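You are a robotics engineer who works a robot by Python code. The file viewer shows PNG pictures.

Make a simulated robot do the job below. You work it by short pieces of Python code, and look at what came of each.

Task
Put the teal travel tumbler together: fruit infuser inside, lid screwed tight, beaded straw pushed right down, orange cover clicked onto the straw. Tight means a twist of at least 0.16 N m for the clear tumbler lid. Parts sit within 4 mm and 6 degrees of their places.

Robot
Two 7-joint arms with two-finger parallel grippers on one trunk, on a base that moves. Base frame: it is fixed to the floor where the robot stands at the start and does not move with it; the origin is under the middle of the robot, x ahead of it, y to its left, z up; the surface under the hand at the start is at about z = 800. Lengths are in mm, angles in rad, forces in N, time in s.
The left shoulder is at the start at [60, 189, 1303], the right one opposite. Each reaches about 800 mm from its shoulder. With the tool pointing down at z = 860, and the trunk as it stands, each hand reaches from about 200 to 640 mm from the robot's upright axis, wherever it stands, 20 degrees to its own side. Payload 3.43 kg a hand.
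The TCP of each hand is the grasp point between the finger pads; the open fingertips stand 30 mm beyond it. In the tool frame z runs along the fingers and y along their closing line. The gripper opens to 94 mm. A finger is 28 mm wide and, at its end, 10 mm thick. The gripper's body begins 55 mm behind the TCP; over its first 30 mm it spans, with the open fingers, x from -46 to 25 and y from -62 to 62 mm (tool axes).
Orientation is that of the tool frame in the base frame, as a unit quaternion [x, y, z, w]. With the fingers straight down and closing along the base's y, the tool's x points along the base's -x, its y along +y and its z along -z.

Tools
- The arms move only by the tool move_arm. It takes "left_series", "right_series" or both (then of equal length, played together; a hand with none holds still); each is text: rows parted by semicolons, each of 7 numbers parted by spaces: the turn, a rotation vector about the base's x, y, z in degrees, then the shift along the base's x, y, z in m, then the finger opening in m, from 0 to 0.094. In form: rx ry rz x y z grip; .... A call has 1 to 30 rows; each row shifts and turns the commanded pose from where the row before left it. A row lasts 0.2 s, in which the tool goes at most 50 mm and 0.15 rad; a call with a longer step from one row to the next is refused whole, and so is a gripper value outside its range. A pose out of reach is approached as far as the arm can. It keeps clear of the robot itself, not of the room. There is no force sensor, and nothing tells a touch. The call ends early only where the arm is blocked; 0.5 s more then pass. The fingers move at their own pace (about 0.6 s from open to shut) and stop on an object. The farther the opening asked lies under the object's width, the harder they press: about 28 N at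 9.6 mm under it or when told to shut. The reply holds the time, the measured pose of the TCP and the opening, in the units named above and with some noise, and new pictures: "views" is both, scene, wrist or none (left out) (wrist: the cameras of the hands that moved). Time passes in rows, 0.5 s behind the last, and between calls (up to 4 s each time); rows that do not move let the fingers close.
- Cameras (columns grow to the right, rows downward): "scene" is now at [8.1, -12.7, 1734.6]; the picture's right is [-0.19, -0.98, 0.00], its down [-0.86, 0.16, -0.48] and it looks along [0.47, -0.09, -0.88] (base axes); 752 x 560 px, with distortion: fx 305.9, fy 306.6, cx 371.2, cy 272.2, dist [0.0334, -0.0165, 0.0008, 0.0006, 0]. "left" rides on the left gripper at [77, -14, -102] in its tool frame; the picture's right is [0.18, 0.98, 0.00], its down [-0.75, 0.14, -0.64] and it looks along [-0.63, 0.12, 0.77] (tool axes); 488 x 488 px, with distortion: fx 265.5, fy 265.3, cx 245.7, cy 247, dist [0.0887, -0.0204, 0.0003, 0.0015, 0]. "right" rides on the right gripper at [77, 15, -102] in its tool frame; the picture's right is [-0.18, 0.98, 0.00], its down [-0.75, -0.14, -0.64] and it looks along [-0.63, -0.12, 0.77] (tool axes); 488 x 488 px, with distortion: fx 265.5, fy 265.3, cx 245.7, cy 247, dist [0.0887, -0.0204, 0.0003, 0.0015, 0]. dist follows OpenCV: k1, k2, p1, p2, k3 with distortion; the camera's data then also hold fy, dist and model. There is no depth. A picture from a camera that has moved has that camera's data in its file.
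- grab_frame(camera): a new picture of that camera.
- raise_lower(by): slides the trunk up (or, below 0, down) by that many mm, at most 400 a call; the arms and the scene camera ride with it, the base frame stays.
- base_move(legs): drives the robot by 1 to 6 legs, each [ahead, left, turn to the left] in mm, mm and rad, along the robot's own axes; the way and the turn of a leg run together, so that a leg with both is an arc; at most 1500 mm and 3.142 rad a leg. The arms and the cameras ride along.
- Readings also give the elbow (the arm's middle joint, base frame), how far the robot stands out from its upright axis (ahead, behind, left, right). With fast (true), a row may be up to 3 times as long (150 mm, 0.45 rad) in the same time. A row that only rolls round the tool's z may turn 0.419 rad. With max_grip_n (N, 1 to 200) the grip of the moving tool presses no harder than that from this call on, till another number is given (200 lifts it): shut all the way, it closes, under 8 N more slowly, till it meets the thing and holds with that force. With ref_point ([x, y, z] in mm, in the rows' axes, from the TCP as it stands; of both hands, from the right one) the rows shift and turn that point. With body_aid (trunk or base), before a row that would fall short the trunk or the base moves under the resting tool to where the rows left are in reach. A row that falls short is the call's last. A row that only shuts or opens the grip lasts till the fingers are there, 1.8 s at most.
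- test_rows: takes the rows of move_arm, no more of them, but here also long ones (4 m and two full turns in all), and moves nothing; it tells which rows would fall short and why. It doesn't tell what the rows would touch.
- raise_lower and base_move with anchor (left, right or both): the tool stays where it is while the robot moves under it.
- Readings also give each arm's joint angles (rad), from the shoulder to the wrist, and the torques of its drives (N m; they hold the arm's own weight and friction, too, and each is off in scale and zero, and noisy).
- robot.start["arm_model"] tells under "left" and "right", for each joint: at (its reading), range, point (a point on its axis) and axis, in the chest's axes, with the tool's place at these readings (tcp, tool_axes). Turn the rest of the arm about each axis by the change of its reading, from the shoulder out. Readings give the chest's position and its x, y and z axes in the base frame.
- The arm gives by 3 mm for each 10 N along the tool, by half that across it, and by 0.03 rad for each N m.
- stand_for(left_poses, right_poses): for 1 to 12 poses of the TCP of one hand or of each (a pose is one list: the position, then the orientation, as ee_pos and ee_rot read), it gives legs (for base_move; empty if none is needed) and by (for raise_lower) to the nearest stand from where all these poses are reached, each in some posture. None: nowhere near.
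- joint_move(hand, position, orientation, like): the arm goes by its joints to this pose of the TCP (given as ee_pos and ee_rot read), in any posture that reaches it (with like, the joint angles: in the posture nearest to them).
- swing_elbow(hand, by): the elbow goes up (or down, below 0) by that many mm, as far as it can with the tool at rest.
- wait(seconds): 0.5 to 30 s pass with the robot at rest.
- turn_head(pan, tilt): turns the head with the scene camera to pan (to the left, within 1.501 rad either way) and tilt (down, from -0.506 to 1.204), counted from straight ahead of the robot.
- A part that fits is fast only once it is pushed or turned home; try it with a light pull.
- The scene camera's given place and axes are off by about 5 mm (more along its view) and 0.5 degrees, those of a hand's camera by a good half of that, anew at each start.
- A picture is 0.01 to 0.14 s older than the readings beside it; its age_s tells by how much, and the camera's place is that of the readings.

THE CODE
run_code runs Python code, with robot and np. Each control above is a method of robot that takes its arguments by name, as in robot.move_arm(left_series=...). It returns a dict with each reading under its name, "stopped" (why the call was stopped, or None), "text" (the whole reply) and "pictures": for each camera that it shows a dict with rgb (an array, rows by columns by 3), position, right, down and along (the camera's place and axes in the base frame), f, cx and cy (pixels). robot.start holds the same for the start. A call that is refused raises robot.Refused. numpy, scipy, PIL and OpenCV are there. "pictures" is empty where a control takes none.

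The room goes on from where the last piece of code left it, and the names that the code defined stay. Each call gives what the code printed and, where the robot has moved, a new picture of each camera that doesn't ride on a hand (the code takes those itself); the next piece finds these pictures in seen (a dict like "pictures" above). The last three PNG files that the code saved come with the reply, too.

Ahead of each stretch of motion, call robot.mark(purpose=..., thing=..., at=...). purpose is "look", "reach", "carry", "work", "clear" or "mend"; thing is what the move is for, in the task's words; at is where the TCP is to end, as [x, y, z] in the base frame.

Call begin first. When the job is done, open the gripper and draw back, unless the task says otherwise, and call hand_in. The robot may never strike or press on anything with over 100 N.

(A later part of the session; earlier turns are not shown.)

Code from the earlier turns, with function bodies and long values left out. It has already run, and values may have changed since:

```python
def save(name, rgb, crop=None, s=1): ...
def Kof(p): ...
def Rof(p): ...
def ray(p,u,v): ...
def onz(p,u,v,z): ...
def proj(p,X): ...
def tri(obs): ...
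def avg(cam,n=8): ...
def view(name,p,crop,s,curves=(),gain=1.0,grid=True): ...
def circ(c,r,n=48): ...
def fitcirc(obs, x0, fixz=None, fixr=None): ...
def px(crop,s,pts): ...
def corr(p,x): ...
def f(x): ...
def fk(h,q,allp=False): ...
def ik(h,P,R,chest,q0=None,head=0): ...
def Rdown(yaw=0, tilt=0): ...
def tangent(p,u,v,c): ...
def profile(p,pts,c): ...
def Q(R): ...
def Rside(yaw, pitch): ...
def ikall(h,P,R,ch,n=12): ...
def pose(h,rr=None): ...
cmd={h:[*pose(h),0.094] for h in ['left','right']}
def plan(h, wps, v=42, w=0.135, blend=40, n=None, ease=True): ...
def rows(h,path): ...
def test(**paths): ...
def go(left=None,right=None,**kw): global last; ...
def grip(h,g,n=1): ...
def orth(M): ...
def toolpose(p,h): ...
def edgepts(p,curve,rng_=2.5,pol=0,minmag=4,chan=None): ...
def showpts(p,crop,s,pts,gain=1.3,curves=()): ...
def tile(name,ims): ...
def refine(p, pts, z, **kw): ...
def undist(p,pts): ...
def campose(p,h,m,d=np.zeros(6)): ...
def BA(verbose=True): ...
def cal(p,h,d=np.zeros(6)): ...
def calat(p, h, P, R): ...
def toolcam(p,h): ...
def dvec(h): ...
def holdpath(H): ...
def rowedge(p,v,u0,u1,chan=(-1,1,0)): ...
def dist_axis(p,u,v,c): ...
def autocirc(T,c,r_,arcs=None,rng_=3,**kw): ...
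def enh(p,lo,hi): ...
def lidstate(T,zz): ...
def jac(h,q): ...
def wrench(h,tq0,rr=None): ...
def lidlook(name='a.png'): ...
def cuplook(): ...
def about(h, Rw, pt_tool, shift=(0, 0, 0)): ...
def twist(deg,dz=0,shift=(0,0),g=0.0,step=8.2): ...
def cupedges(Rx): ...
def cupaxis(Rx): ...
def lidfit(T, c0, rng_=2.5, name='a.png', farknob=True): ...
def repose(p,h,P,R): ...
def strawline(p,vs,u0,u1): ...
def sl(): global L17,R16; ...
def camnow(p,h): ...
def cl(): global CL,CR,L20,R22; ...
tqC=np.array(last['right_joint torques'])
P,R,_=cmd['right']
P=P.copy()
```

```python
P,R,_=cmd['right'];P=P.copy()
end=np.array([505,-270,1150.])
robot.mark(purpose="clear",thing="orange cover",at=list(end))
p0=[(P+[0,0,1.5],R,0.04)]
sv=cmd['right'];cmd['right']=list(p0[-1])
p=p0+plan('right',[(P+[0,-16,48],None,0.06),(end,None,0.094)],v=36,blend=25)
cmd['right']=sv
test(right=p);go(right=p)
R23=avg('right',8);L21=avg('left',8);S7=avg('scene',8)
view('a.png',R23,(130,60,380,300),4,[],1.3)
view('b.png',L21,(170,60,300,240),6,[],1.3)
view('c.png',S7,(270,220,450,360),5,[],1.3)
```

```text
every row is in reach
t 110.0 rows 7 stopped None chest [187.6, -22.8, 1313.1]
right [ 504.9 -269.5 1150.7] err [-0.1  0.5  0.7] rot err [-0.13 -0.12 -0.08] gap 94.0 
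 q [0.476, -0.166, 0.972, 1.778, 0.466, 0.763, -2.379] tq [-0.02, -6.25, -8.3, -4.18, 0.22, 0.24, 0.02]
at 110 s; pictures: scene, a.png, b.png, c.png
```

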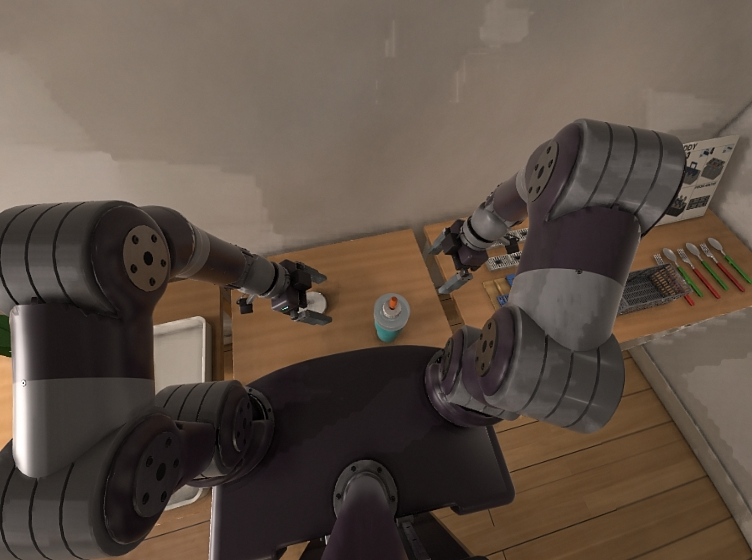

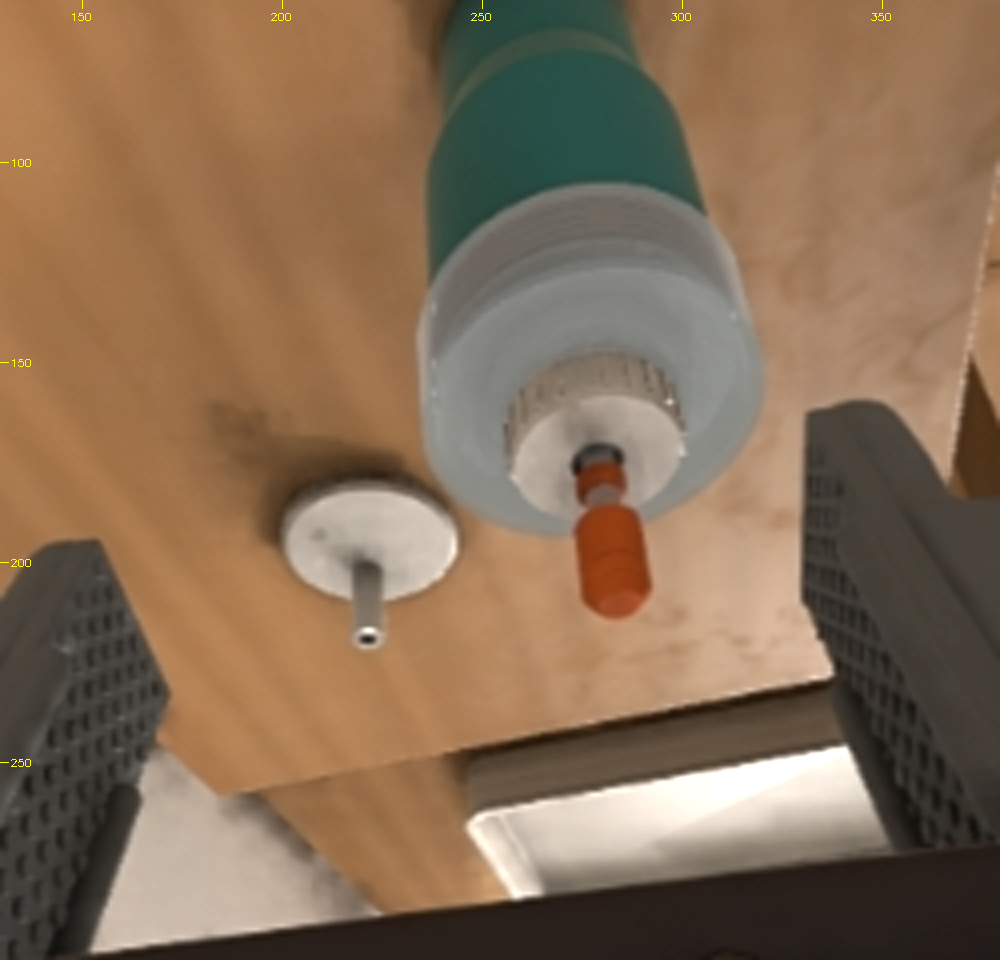

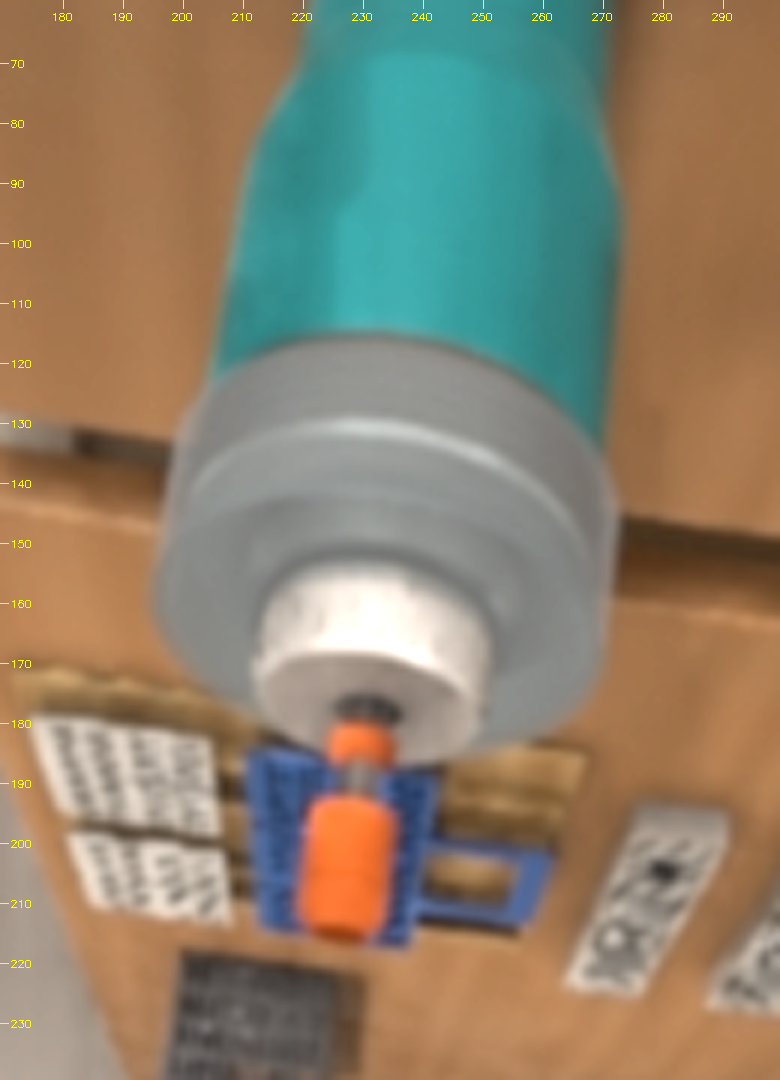

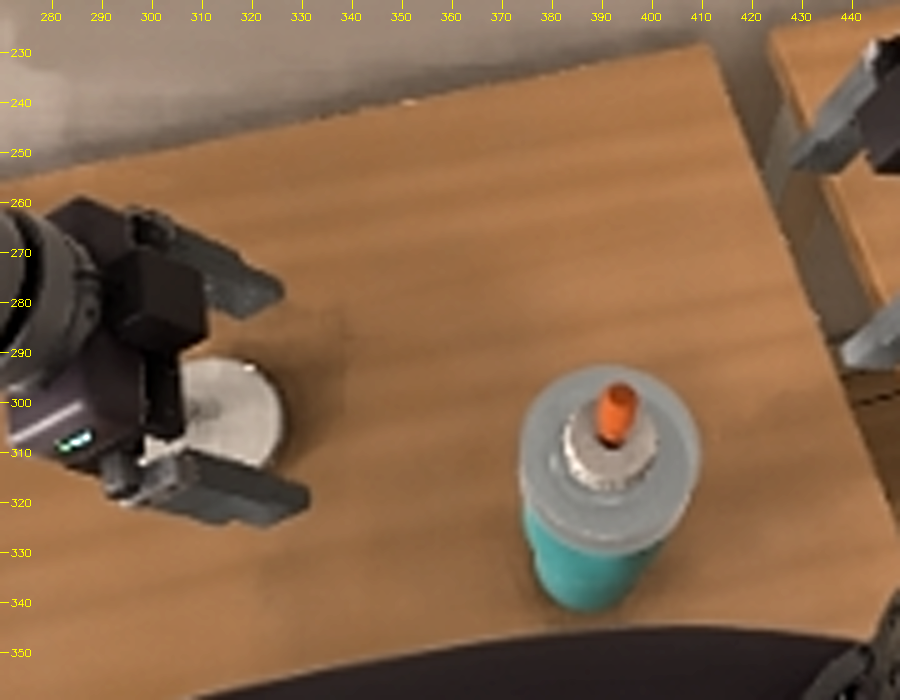

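Request:
hand_in()

```text
Handed in.
```

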